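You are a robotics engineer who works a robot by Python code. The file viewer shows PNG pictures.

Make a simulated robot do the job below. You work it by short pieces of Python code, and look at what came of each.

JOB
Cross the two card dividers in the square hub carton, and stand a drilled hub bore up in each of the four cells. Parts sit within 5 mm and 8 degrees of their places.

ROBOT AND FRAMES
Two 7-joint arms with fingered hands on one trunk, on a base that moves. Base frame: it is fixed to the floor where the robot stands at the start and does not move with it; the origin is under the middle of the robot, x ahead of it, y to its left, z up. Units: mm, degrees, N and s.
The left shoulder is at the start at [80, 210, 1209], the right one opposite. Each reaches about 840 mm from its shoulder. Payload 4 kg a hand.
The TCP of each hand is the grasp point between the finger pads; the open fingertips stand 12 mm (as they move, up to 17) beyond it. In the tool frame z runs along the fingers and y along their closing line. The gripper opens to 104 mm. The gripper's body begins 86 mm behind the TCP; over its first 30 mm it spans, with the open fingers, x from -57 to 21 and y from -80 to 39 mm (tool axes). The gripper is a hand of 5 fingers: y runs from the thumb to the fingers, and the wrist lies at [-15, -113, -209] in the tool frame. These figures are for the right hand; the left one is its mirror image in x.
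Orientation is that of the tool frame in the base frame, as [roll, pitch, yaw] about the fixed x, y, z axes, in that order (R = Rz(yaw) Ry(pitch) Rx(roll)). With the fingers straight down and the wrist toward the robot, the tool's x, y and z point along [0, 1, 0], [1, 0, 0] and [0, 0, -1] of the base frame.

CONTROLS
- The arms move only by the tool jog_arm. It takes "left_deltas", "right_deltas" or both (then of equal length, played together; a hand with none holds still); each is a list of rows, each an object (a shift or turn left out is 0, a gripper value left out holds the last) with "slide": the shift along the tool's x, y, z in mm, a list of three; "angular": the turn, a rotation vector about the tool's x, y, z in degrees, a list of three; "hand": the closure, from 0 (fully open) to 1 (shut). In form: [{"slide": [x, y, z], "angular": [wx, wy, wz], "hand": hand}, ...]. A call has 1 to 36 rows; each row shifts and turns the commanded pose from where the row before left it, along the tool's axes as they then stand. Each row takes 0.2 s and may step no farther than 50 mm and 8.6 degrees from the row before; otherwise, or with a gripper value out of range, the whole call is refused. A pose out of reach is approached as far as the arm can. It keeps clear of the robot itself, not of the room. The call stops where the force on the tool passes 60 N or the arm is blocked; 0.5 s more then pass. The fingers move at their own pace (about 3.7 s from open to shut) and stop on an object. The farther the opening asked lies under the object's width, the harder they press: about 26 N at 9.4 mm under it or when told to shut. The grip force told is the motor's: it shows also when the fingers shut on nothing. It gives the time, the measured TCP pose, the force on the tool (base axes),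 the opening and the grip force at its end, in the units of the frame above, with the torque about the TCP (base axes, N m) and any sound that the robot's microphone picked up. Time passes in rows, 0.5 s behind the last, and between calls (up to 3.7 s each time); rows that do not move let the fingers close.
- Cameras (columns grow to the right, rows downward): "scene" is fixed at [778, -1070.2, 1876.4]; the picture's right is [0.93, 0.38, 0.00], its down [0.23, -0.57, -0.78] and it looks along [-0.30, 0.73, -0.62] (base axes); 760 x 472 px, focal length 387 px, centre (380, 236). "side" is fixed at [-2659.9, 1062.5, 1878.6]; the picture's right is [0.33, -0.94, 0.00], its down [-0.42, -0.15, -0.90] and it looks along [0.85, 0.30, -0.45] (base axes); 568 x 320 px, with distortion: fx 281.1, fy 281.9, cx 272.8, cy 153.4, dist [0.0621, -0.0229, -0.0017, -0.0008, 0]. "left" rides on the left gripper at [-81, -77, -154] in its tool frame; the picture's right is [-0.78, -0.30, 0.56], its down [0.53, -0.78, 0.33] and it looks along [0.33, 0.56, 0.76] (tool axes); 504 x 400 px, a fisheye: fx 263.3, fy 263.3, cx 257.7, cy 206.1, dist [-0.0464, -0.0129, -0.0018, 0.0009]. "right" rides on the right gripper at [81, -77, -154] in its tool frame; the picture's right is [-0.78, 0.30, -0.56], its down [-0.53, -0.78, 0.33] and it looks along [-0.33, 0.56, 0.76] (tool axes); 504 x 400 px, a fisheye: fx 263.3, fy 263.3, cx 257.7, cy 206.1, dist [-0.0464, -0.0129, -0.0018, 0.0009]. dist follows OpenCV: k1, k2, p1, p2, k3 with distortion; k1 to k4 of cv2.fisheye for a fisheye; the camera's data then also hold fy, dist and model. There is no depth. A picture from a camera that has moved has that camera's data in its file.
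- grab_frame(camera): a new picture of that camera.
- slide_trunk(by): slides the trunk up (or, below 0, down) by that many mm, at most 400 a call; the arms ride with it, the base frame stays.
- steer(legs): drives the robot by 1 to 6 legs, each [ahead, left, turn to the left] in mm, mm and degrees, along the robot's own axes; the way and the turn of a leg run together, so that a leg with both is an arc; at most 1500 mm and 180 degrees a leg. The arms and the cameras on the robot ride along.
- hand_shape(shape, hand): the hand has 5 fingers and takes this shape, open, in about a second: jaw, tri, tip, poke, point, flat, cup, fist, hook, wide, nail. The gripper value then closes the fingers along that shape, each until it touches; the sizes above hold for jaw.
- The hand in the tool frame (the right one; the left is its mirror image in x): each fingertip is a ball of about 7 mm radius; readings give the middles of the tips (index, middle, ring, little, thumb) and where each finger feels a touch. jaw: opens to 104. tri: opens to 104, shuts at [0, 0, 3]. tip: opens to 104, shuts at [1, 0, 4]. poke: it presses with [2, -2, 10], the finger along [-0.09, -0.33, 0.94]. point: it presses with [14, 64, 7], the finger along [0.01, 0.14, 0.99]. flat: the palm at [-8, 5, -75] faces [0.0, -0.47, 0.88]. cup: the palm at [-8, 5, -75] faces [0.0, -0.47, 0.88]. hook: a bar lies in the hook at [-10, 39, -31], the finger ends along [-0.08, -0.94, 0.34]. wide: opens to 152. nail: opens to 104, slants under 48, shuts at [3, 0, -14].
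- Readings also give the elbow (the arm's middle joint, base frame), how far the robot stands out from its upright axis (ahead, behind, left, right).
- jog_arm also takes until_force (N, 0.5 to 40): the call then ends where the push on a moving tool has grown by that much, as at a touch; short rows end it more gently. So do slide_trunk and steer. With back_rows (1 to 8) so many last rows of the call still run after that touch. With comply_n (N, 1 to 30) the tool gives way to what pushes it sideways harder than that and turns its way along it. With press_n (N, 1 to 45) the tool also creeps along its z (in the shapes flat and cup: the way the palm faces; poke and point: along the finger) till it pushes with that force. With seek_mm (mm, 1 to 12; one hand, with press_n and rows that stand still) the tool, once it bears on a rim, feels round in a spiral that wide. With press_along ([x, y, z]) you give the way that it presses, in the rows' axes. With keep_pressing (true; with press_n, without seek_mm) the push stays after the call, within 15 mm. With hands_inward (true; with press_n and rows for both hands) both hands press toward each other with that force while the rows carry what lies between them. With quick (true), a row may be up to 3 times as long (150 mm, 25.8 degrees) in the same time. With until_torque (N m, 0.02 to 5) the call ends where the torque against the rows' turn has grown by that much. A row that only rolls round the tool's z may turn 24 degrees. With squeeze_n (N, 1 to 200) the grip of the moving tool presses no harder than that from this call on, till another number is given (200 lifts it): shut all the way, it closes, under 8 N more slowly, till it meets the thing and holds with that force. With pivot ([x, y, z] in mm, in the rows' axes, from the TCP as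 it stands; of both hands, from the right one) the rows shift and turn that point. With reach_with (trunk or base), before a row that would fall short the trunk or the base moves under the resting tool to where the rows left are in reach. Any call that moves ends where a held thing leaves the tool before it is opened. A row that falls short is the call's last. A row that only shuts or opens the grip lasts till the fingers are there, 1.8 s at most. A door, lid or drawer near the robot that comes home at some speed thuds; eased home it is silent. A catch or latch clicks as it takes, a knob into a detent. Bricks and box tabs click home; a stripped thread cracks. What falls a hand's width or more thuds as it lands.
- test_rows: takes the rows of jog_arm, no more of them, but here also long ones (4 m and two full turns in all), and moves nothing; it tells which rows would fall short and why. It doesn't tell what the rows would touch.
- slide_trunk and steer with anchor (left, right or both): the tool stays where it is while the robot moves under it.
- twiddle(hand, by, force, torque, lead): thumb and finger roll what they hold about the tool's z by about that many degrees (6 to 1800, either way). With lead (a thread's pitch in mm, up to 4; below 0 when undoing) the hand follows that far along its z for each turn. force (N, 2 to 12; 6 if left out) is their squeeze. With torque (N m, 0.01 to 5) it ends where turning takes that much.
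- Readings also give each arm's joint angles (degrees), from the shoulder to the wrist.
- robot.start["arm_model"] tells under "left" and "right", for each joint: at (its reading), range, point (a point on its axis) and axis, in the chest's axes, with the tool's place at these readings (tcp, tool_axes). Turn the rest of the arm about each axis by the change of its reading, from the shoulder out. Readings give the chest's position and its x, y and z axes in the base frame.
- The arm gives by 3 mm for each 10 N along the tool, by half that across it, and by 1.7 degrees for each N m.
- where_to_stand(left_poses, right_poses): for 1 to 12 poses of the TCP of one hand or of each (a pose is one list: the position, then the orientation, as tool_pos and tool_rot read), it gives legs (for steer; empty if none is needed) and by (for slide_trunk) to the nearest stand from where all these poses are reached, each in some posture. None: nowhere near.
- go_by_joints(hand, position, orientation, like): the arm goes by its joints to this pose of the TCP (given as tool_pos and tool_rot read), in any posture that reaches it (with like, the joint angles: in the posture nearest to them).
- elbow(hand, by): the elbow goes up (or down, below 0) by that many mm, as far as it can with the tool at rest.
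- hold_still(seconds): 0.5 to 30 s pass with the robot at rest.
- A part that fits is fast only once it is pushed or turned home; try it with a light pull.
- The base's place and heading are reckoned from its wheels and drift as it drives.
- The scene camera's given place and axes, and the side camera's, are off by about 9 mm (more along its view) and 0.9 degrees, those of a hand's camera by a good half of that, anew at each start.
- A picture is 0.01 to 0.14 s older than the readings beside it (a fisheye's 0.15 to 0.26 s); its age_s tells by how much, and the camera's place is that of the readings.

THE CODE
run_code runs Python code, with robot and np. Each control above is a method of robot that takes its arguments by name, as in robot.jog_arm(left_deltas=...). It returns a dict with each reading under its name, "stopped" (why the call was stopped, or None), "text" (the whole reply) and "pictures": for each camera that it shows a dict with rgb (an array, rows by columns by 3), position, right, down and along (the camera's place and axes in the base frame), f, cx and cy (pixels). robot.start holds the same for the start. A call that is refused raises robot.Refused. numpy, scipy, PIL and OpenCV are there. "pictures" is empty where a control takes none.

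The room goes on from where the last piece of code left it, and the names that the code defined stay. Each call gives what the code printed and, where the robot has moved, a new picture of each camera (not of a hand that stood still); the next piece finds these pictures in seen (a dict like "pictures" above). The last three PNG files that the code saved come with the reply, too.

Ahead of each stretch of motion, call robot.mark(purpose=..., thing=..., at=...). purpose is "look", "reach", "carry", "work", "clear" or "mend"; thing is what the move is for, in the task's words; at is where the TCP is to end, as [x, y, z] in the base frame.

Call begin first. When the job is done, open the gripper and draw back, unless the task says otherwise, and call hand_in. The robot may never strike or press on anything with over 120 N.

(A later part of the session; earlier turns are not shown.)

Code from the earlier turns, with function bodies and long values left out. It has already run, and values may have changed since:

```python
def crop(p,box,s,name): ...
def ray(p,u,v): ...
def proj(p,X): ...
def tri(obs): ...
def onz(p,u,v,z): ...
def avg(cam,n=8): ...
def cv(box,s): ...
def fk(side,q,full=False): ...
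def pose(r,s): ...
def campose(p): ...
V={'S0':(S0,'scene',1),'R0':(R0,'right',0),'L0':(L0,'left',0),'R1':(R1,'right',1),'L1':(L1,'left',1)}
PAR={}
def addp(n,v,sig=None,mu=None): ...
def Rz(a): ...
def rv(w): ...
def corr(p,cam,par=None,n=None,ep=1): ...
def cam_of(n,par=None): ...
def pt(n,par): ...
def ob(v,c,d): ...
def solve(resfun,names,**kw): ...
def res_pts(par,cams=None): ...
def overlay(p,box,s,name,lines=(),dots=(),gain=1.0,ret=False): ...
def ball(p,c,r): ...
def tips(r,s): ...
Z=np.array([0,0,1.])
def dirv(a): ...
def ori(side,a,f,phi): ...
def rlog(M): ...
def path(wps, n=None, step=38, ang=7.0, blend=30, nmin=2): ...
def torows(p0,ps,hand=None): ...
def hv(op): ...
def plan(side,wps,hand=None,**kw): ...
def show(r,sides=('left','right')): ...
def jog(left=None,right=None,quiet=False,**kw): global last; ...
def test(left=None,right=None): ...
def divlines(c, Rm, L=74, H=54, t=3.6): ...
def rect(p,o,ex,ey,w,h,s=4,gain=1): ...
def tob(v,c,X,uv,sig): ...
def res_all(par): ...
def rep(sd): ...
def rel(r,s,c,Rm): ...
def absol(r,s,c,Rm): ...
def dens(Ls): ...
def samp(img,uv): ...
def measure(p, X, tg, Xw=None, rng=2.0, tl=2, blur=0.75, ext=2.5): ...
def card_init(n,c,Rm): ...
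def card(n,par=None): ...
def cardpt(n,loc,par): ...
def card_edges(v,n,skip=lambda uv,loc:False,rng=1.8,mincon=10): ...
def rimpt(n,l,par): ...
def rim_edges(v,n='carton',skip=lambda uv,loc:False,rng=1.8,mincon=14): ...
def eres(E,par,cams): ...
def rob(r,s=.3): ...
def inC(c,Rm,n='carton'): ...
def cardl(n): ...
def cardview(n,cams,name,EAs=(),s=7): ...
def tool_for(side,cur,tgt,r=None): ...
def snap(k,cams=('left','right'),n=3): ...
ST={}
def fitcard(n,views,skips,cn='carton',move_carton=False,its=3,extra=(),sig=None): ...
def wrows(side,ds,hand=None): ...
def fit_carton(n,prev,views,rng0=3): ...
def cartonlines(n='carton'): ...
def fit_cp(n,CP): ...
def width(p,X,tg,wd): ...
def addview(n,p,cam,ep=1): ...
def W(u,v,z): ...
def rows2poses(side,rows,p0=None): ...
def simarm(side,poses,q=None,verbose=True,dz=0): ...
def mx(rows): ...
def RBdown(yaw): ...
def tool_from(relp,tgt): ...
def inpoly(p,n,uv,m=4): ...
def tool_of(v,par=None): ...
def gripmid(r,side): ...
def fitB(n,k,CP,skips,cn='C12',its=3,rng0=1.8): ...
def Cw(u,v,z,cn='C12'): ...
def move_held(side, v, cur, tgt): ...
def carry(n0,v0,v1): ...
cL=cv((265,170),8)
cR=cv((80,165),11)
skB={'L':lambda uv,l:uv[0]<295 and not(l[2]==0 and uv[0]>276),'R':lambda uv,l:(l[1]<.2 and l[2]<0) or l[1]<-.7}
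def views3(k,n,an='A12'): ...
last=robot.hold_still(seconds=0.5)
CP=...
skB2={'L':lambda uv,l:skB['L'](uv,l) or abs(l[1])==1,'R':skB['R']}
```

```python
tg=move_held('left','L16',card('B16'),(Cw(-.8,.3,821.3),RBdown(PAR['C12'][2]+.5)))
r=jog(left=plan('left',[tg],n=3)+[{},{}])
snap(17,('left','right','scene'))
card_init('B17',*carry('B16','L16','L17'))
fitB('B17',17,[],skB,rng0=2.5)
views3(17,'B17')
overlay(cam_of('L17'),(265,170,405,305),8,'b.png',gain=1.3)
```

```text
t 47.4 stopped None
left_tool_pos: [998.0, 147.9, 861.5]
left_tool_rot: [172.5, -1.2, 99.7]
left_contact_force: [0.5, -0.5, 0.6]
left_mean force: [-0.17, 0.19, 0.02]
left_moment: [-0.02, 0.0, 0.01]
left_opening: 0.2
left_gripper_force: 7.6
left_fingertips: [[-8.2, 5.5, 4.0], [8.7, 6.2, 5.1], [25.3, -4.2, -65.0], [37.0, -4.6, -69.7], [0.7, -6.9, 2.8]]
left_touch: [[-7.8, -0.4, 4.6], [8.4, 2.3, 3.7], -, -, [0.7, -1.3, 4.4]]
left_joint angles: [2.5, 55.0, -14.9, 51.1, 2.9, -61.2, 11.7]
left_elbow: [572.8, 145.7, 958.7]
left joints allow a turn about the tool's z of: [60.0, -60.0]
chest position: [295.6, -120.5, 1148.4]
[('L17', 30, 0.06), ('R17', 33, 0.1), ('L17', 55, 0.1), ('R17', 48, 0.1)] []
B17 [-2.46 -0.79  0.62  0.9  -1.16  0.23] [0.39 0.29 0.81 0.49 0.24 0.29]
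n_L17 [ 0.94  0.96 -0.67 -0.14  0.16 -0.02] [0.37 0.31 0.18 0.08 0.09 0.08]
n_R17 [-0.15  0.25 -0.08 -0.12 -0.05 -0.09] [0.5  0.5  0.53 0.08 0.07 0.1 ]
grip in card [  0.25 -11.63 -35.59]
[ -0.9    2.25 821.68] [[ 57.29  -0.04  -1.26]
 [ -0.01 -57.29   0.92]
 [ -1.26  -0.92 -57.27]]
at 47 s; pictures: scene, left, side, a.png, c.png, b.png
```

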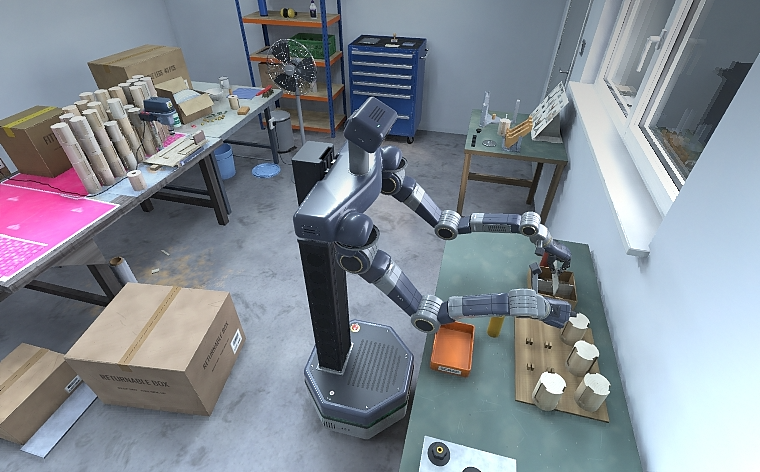

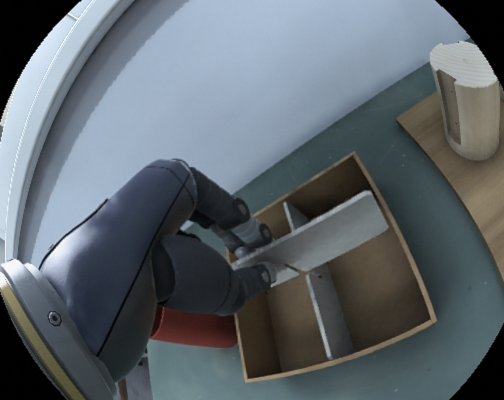

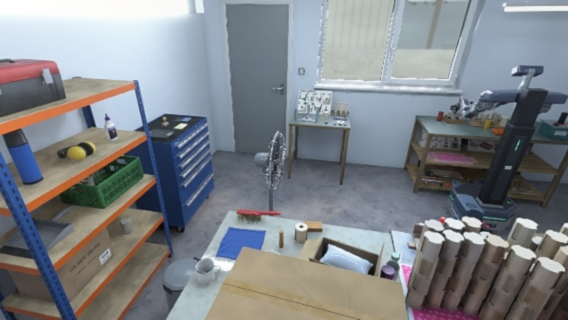

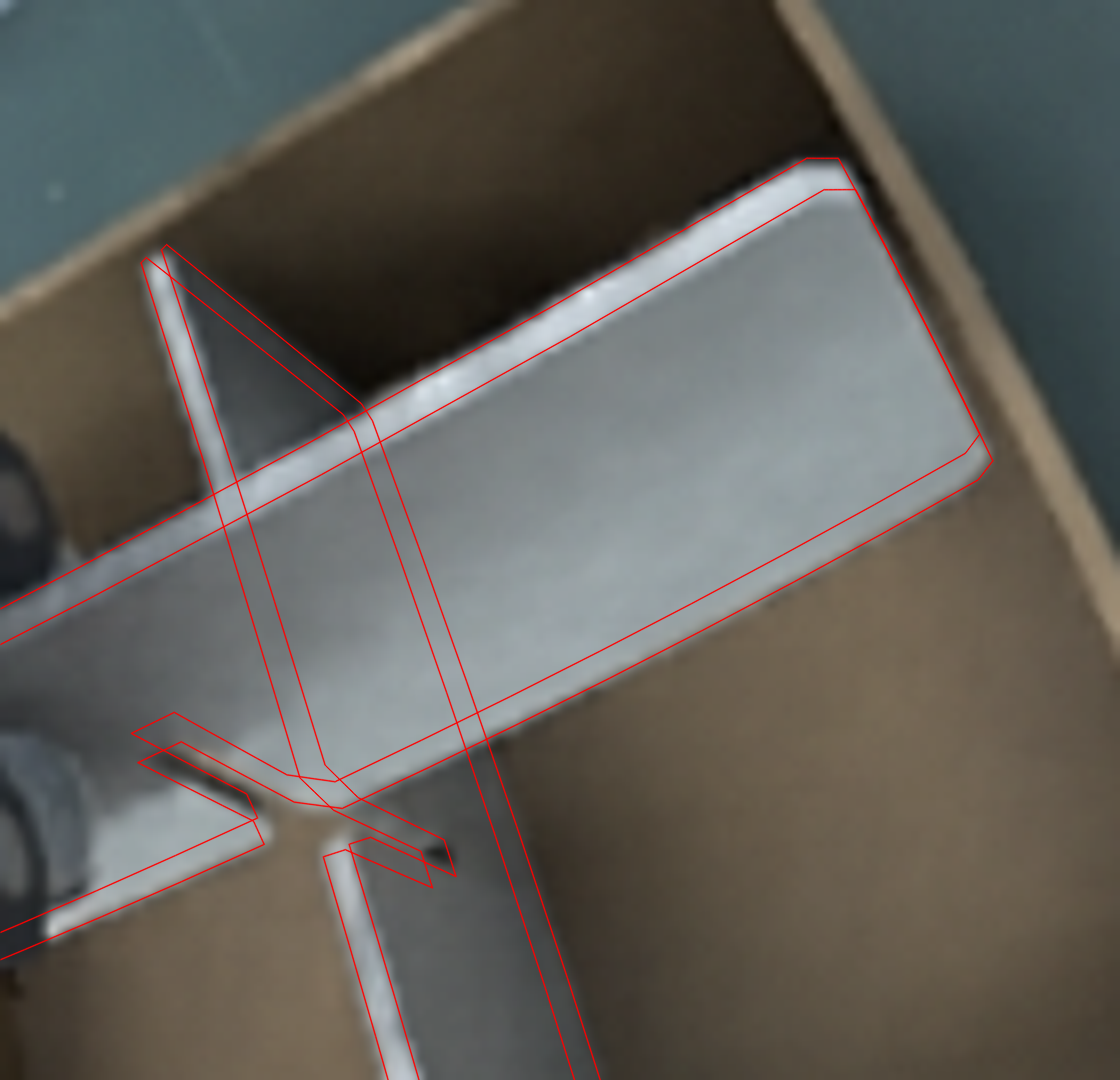

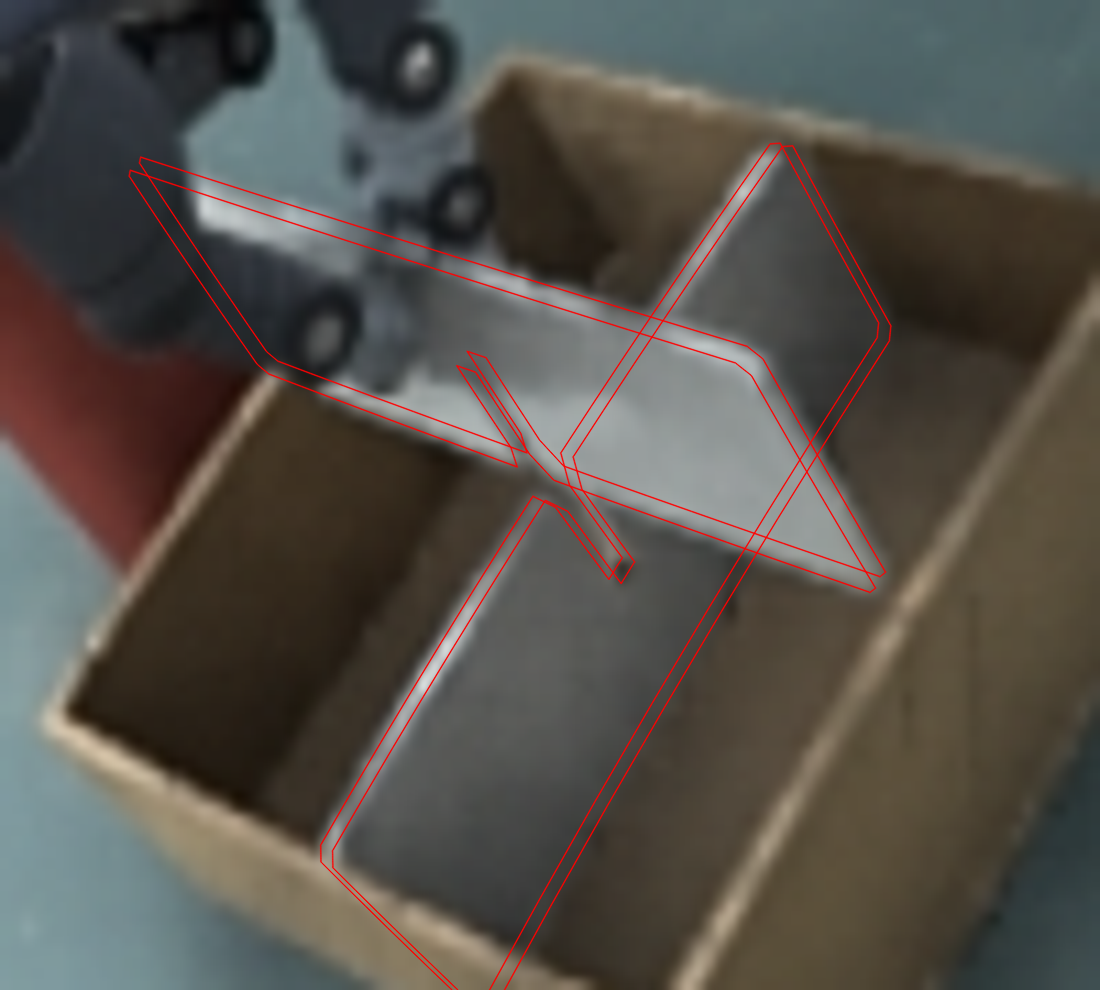

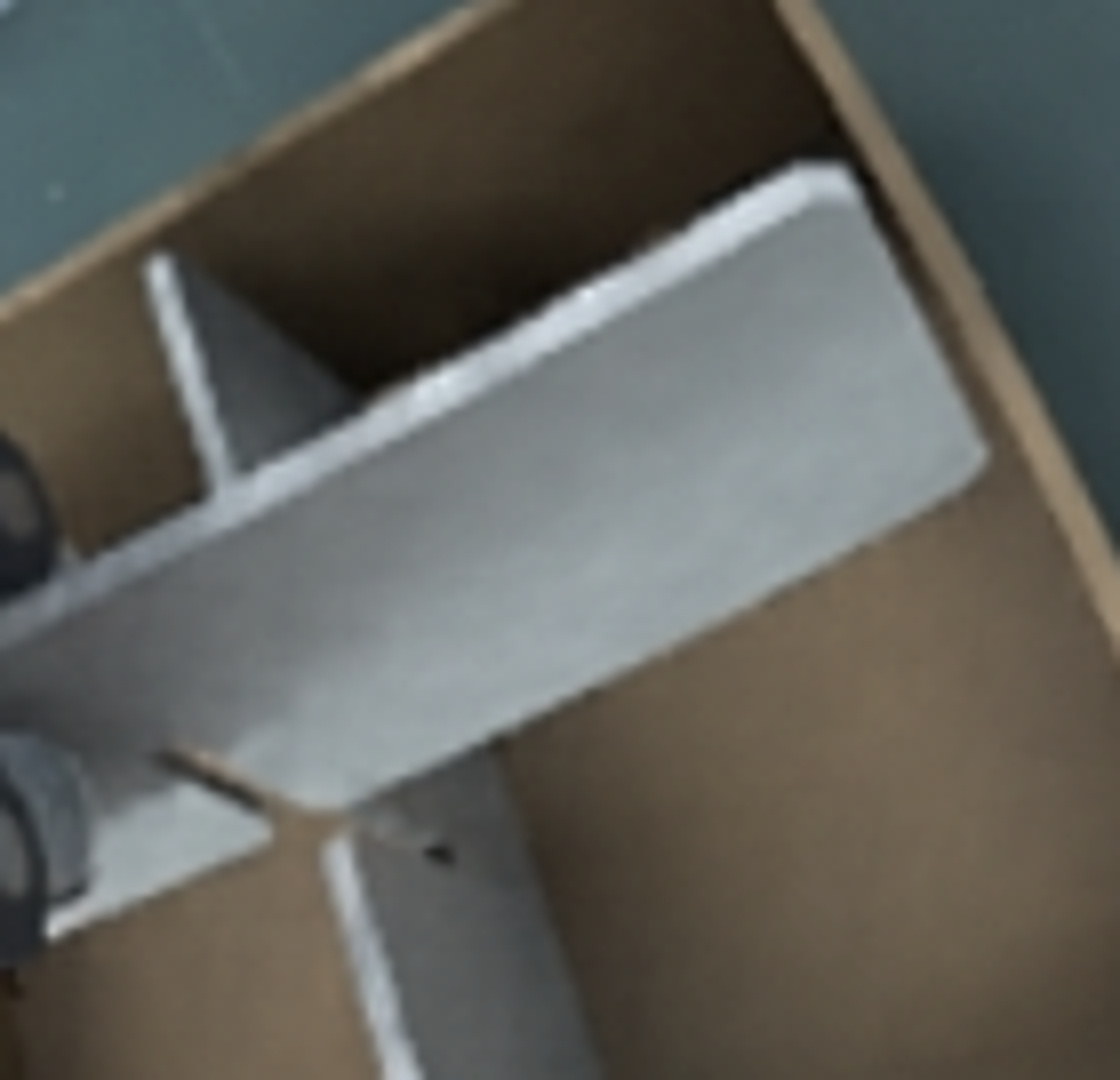

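```python
robot.mark(purpose="work",thing="second card divider into the slot of the first",at=[998,146,806])
tg=move_held('left','L17',card('B17'),(Cw(-.7,.45,821.0),RBdown(PAR['C12'][2]+.3)@rv([.4,-.3,0])))
p0=pose(last,'left')
rows=torows(p0,[tg]+[(tg[0]-Z*d,tg[1]) for d in (1.5,3.5,6,9,12,14)])+[{}]
r=jog(left=rows,until_force=2.5)
snap(18,('left','right','scene'))
card_init('B18',*carry('B17','L17','L18'))
fitB('B18',18,[],skB,rng0=2.5)
views3(18,'B18')
overlay(cam_of('L18'),(265,170,405,305),8,'b.png',gain=1.3)
```

```text
t 49.1 stopped None
left_tool_pos: [998.3, 146.4, 846.5]
left_tool_rot: [171.5, -0.5, 100.2]
left_contact_force: [-0.3, 0.0, -1.1]
left_moment: [-0.02, 0.05, 0.03]
left_opening: 0.2
left_gripper_force: 8.1
left_fingertips: [[-8.2, 5.5, 4.0], [8.7, 6.2, 5.1], [25.3, -4.2, -65.0], [37.0, -4.6, -69.7], [1.1, -7.5, 2.7]]
left_touch: [[-7.2, -0.2, 3.8], [9.7, 1.5, 3.6], -, -, [0.5, -1.6, 3.8]]
left_joint angles: [2.5, 53.0, -14.8, 51.1, 2.2, -58.2, 12.9]
left_elbow: [564.9, 143.3, 953.0]
left joints allow a turn about the tool's z of: [60.0, -60.0]
chest position: [295.6, -120.5, 1148.4]
[('L18', 27, 0.06), ('R18', 30, 0.13), ('L18', 50, 0.11), ('R18', 43, 0.09)] []
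B18 [-1.66  0.   -0.95  0.45  0.46 -0.23] [0.48 0.33 1.01 0.68 0.25 0.35]
n_L18 [ 0.02  0.35 -1.97 -0.07 -0.01  0.02] [0.36 0.3  0.17 0.08 0.09 0.08]
n_R18 [-0.1   0.24 -0.09 -0.12 -0.04 -0.1 ] [0.51 0.51 0.54 0.08 0.07 0.1 ]
grip in card [  0.21 -11.61 -35.65]
[  0.03   1.17 808.76] [[ 57.3    0.7    0.61]
 [  0.7  -57.3    0.77]
 [  0.63  -0.76 -57.28]]
at 49 s; pictures: scene, left, side, a.png, c.png, b.png
```

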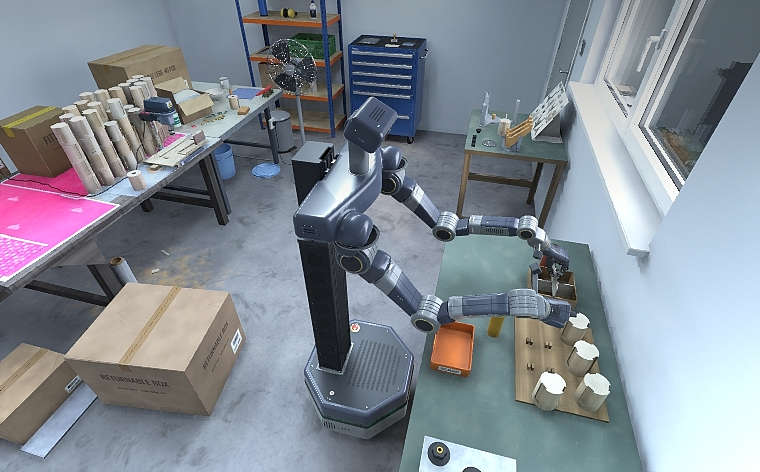

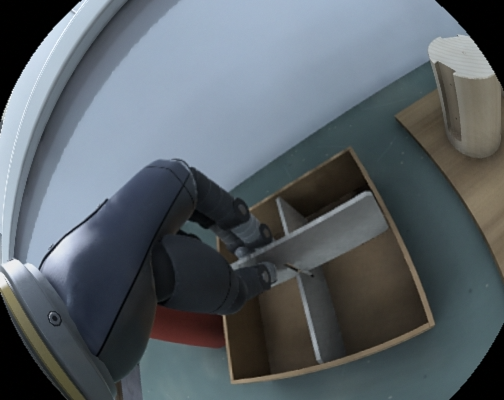

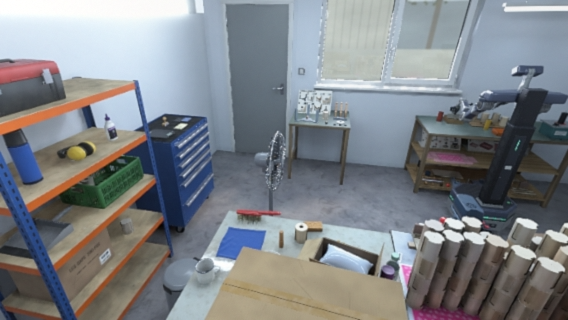

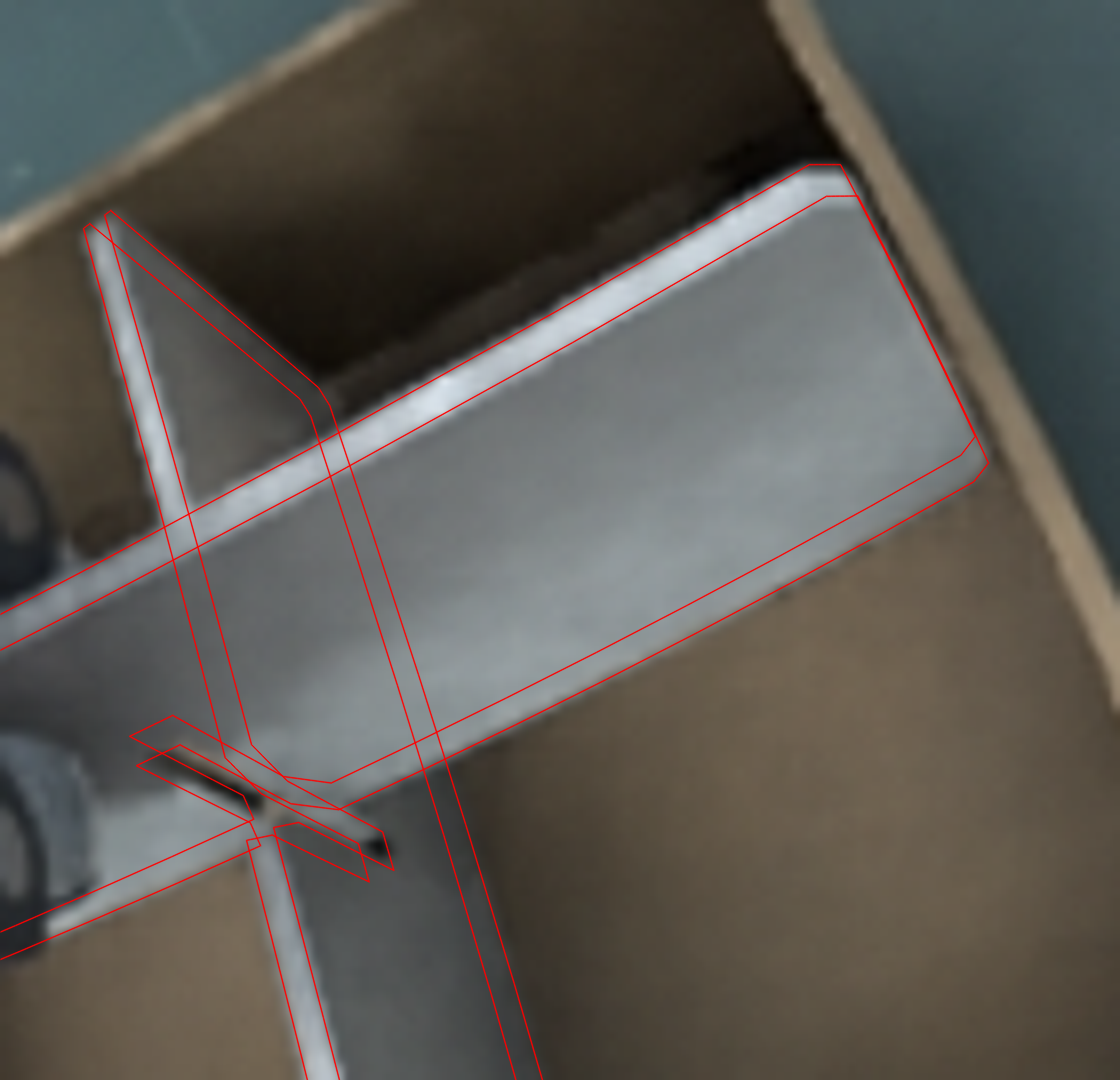

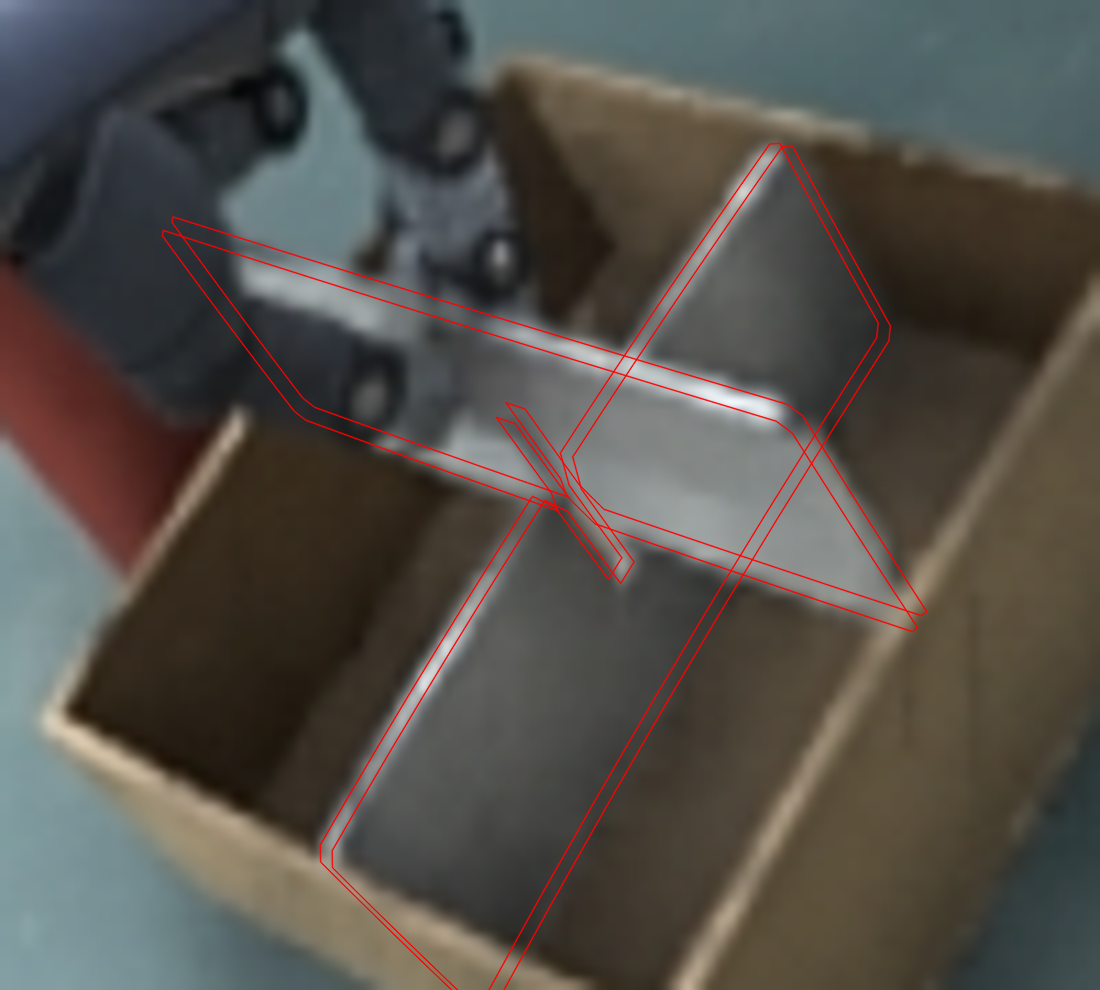

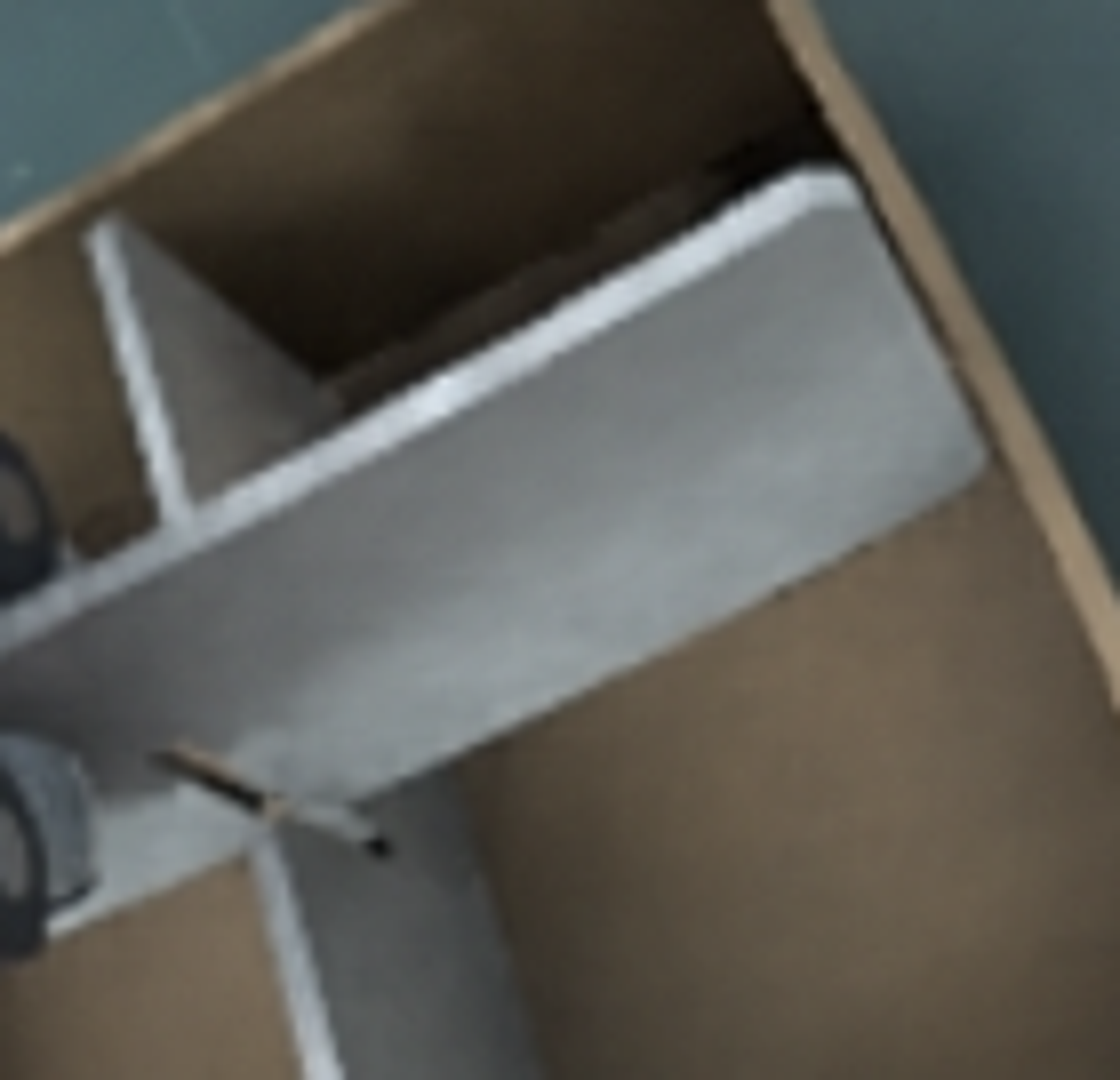

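```python
def tipsC(v,cn='C12'):
    t,T=tool_of(v);return np.array([inC(t+T@f,np.eye(3),cn)[0] for f in ST[v][V[v][1]+'_fingertips']])
print(tipsC('L18'))
QC=Rz(PAR['C12'][2])
r=jog(left=wrows('left',[QC@[-.4,-.6,-2.5],[0,0,-4],[0,0,-4],[0,0,-2]])+[{},{}],until_force=2.5)
snap(19,('left','right','scene'))
card_init('B19',*carry('B18','L18','L19'))
skB3={'L':skB['L'],'R':lambda uv,l:skB['R'](uv,l) or (l[1]>.6 and l[2]>-.55) or l[1]<0}
fitB('B19',19,[],skB3,rng0=2.5)
print(tipsC('L19'))
views3(19,'B19')
overlay(cam_of('L19'),(225,170,405,305),7,'b.png',gain=1.3)
```

```text
[[  6.71   3.96 845.06]
 [  6.22  20.88 844.21]
 [-15.64  35.24 912.13]
 [-17.65  46.78 916.81]
 [ -7.04  12.19 844.5 ]]
t 50.5 stopped None
left_tool_pos: [998.4, 146.7, 834.3]
left_tool_rot: [171.5, -0.5, 100.2]
left_contact_force: [0.9, -0.4, -0.4]
left_mean force: [-0.05, 0.11, -0.07]
left_moment: [0.0, 0.02, 0.04]
left_opening: 0.2
left_gripper_force: 7.6
left_fingertips: [[-8.2, 5.5, 4.0], [7.9, 6.4, 3.4], [25.3, -4.2, -65.0], [37.0, -4.6, -69.7], [0.0, -7.5, 2.8]]
left_touch: [[-8.2, -0.1, 4.3], [9.8, 0.0, 2.5], -, -, [0.1, -3.0, 3.3]]
left_joint angles: [2.5, 52.0, -14.9, 50.3, 1.9, -56.4, 13.1]
left_elbow: [561.3, 144.3, 948.4]
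left joints allow a turn about the tool's z of: [60.0, -60.0]
chest position: [295.5, -120.5, 1148.4]
[('L19', 23, 0.05), ('R19', 19, 0.03), ('L19', 50, 0.1), ('R19', 42, 0.05)] []
B19 [-1.01  0.59  0.08  0.43 -0.09 -0.4 ] [0.59 0.73 1.27 1.18 0.26 0.57]
n_L19 [ 0.45  0.27 -1.37 -0.02  0.09  0.01] [0.34 0.28 0.15 0.08 0.09 0.07]
n_R19 [-0.17  0.33  0.01 -0.13 -0.04 -0.07] [0.51 0.51 0.53 0.07 0.07 0.1 ]
grip in card [  0.01 -10.78 -36.38]
[ -0.22   1.2  794.92] [[ 57.29   1.11   0.59]
 [  1.09 -57.28   1.26]
 [  0.62  -1.25 -57.27]]
[[  6.15   3.56 831.66]
 [  5.68  19.67 832.52]
 [-16.19  34.85 898.73]
 [-18.2   46.39 903.41]
 [ -7.49  10.71 830.99]]
at 51 s; pictures: scene, left, side, a.png, c.png, b.png
```

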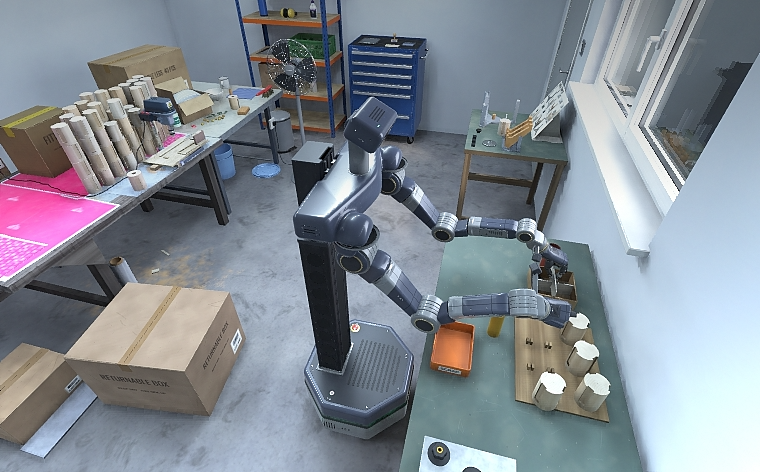

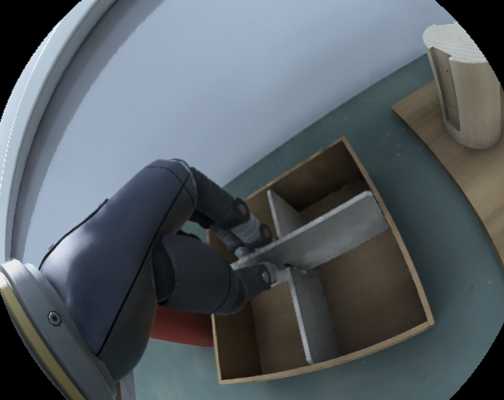

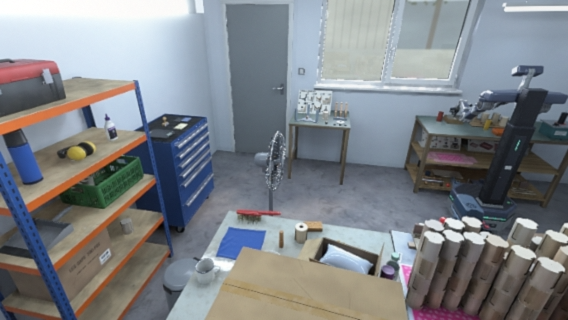

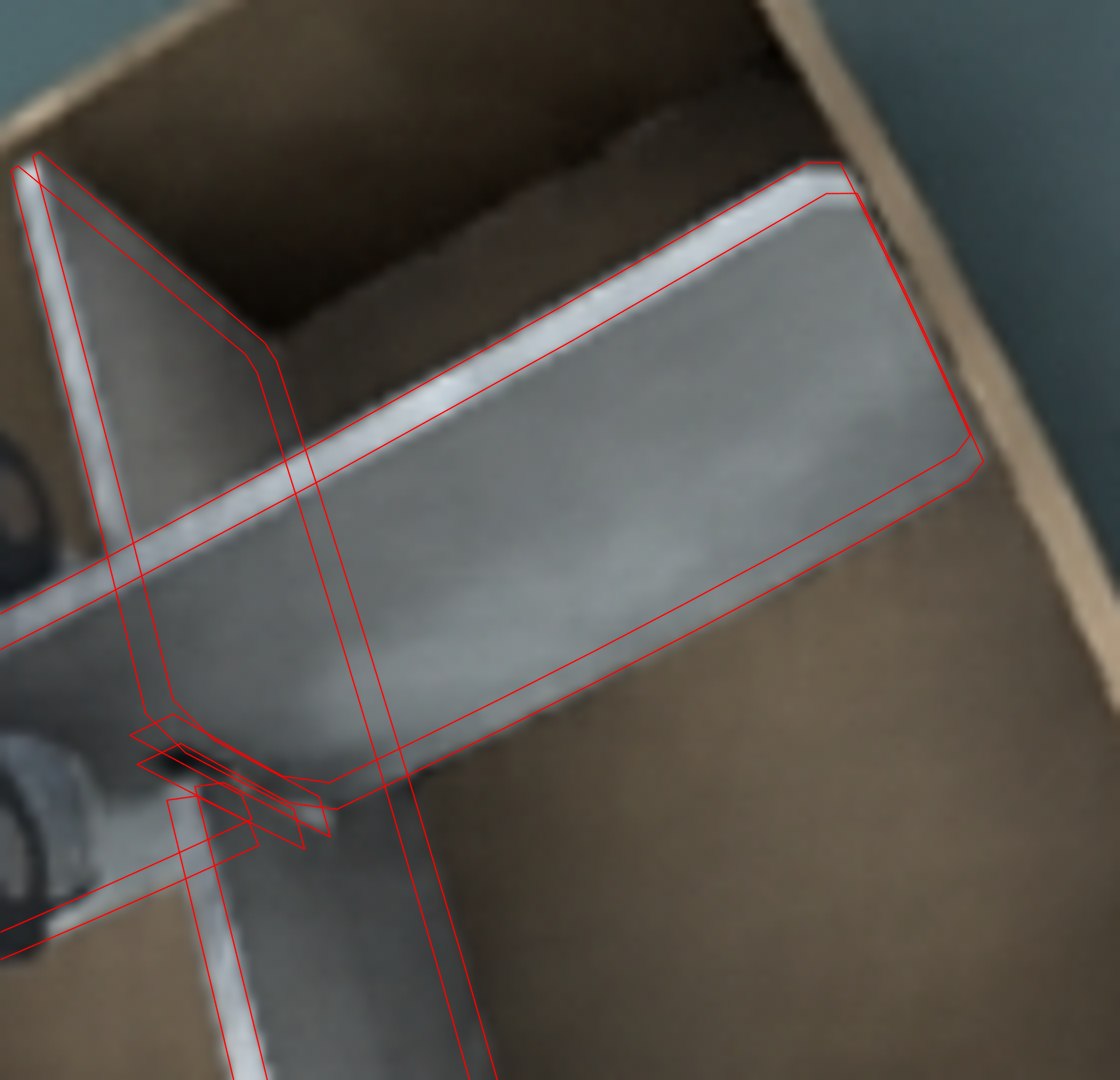

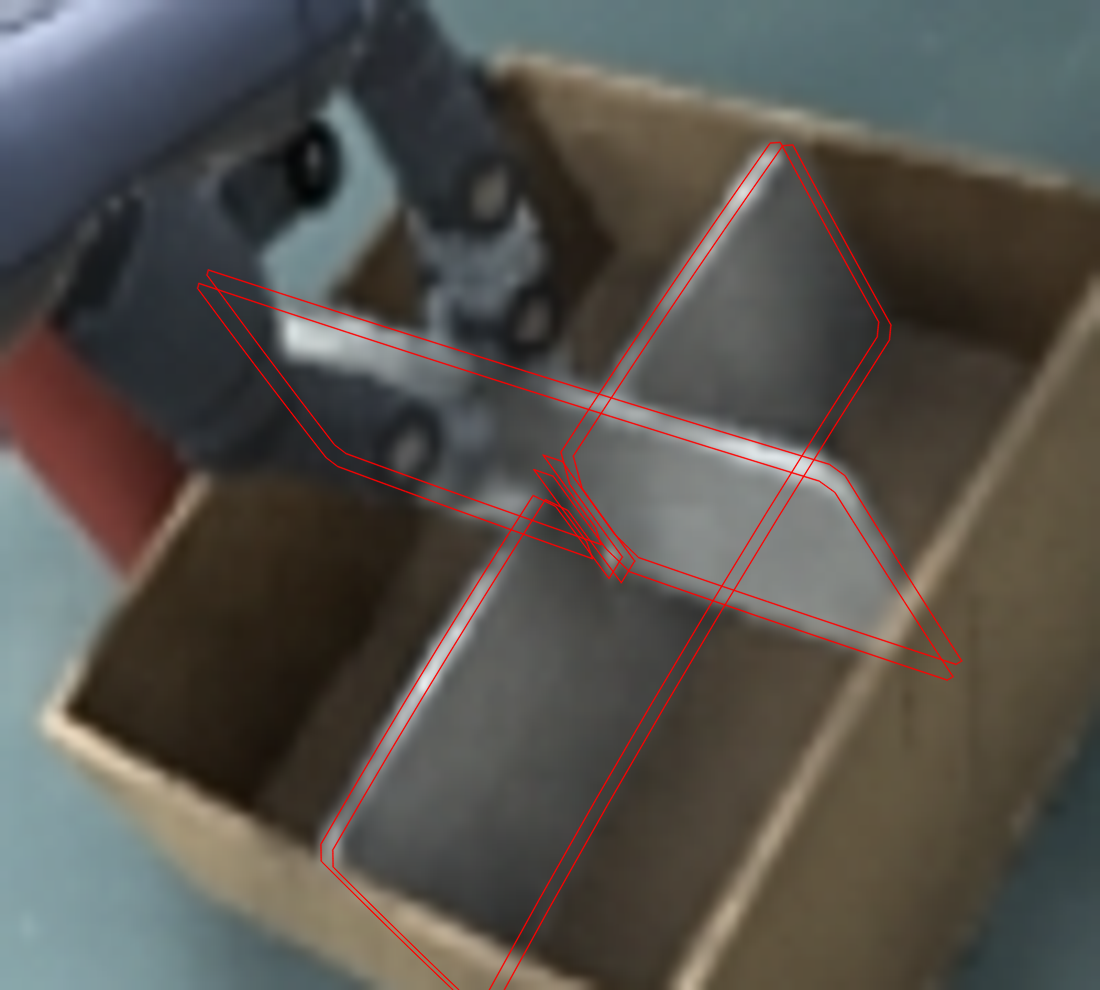

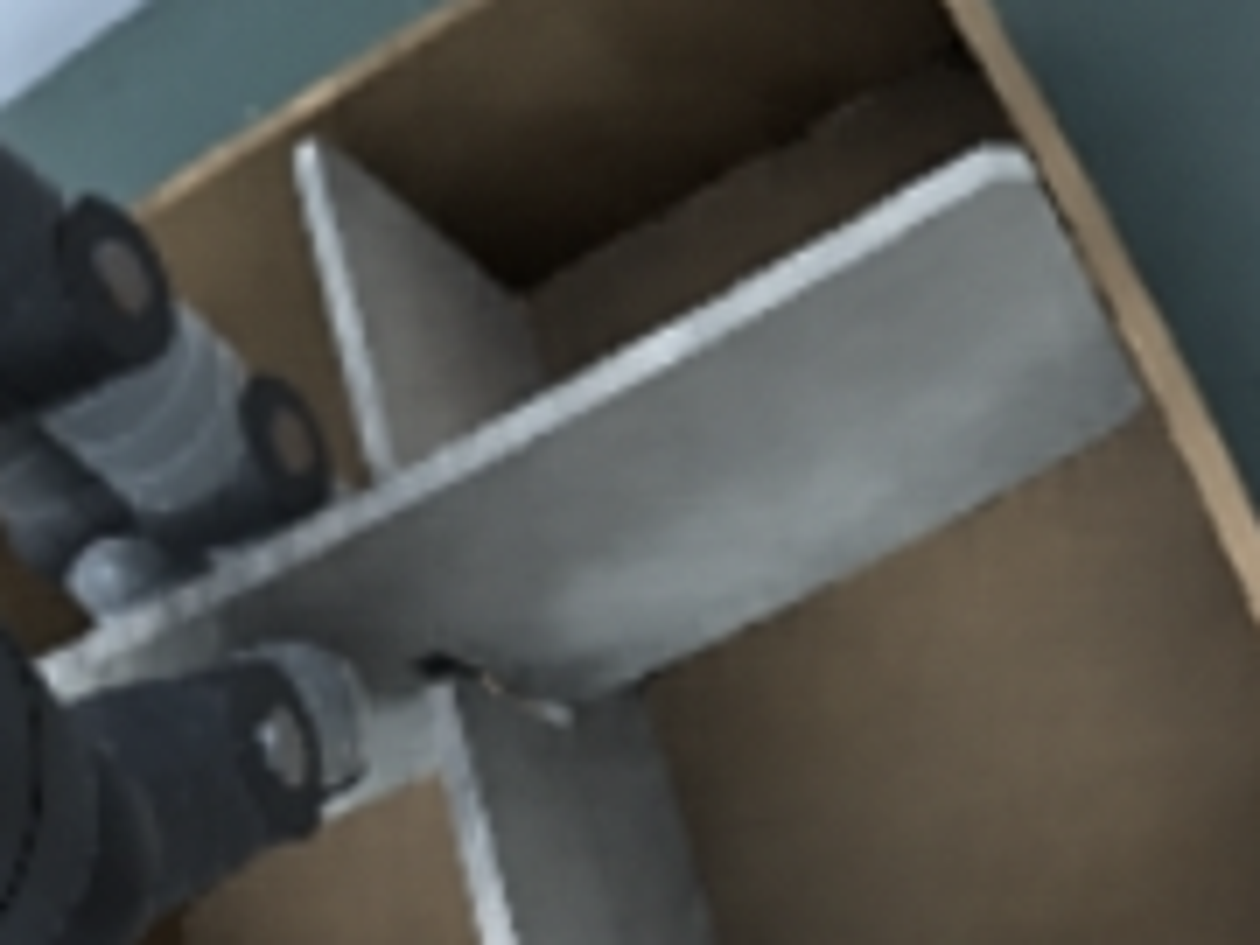

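```python
r=jog(left=wrows('left',[QC@[-.2,-.4,-1.7],[0,0,-1.7]])+[{}],until_force=2.5,quiet=True);print(r['stopped'],r['left_contact_force'],r['left_touch'])
if not r['stopped']:
    r=jog(left=[{'hand':hv(8)}])
snap(20,('left','right','scene'))
overlay(cam_of('L20'),(190,120,450,400),4,'a.png',gain=1.3)
overlay(cam_of('R20'),(70,160,200,280),9,'b.png',gain=1.3)
```

```text
None [-0.7, 0.5, -0.6] [[-8.1, -0.4, 4.0], [8.3, 1.4, 3.0], None, None, [0.0, -3.1, 2.3]]
t 52.6 stopped None
left_tool_pos: [997.2, 147.1, 831.8]
left_tool_rot: [171.5, -0.5, 100.2]
left_contact_force: [0.1, 0.7, 0.7]
left_mean force: [0.02, -0.2, -0.06]
left_moment: [-0.01, 0.02, 0.01]
left_opening: 6.0
left_gripper_force: 0.0
left_fingertips: [[-8.9, 11.1, 4.0], [8.3, 10.6, 3.4], [25.1, -5.1, -59.2], [37.1, -7.3, -66.9], [-0.1, -12.1, 2.8]]
left_joint angles: [2.4, 51.7, -14.9, 50.2, 1.8, -56.0, 13.3]
left_elbow: [559.3, 145.0, 949.1]
left joints allow a turn about the tool's z of: [60.0, -60.0]
chest position: [295.5, -120.5, 1148.4]
at 53 s; pictures: scene, left, side, a.png, b.png
```

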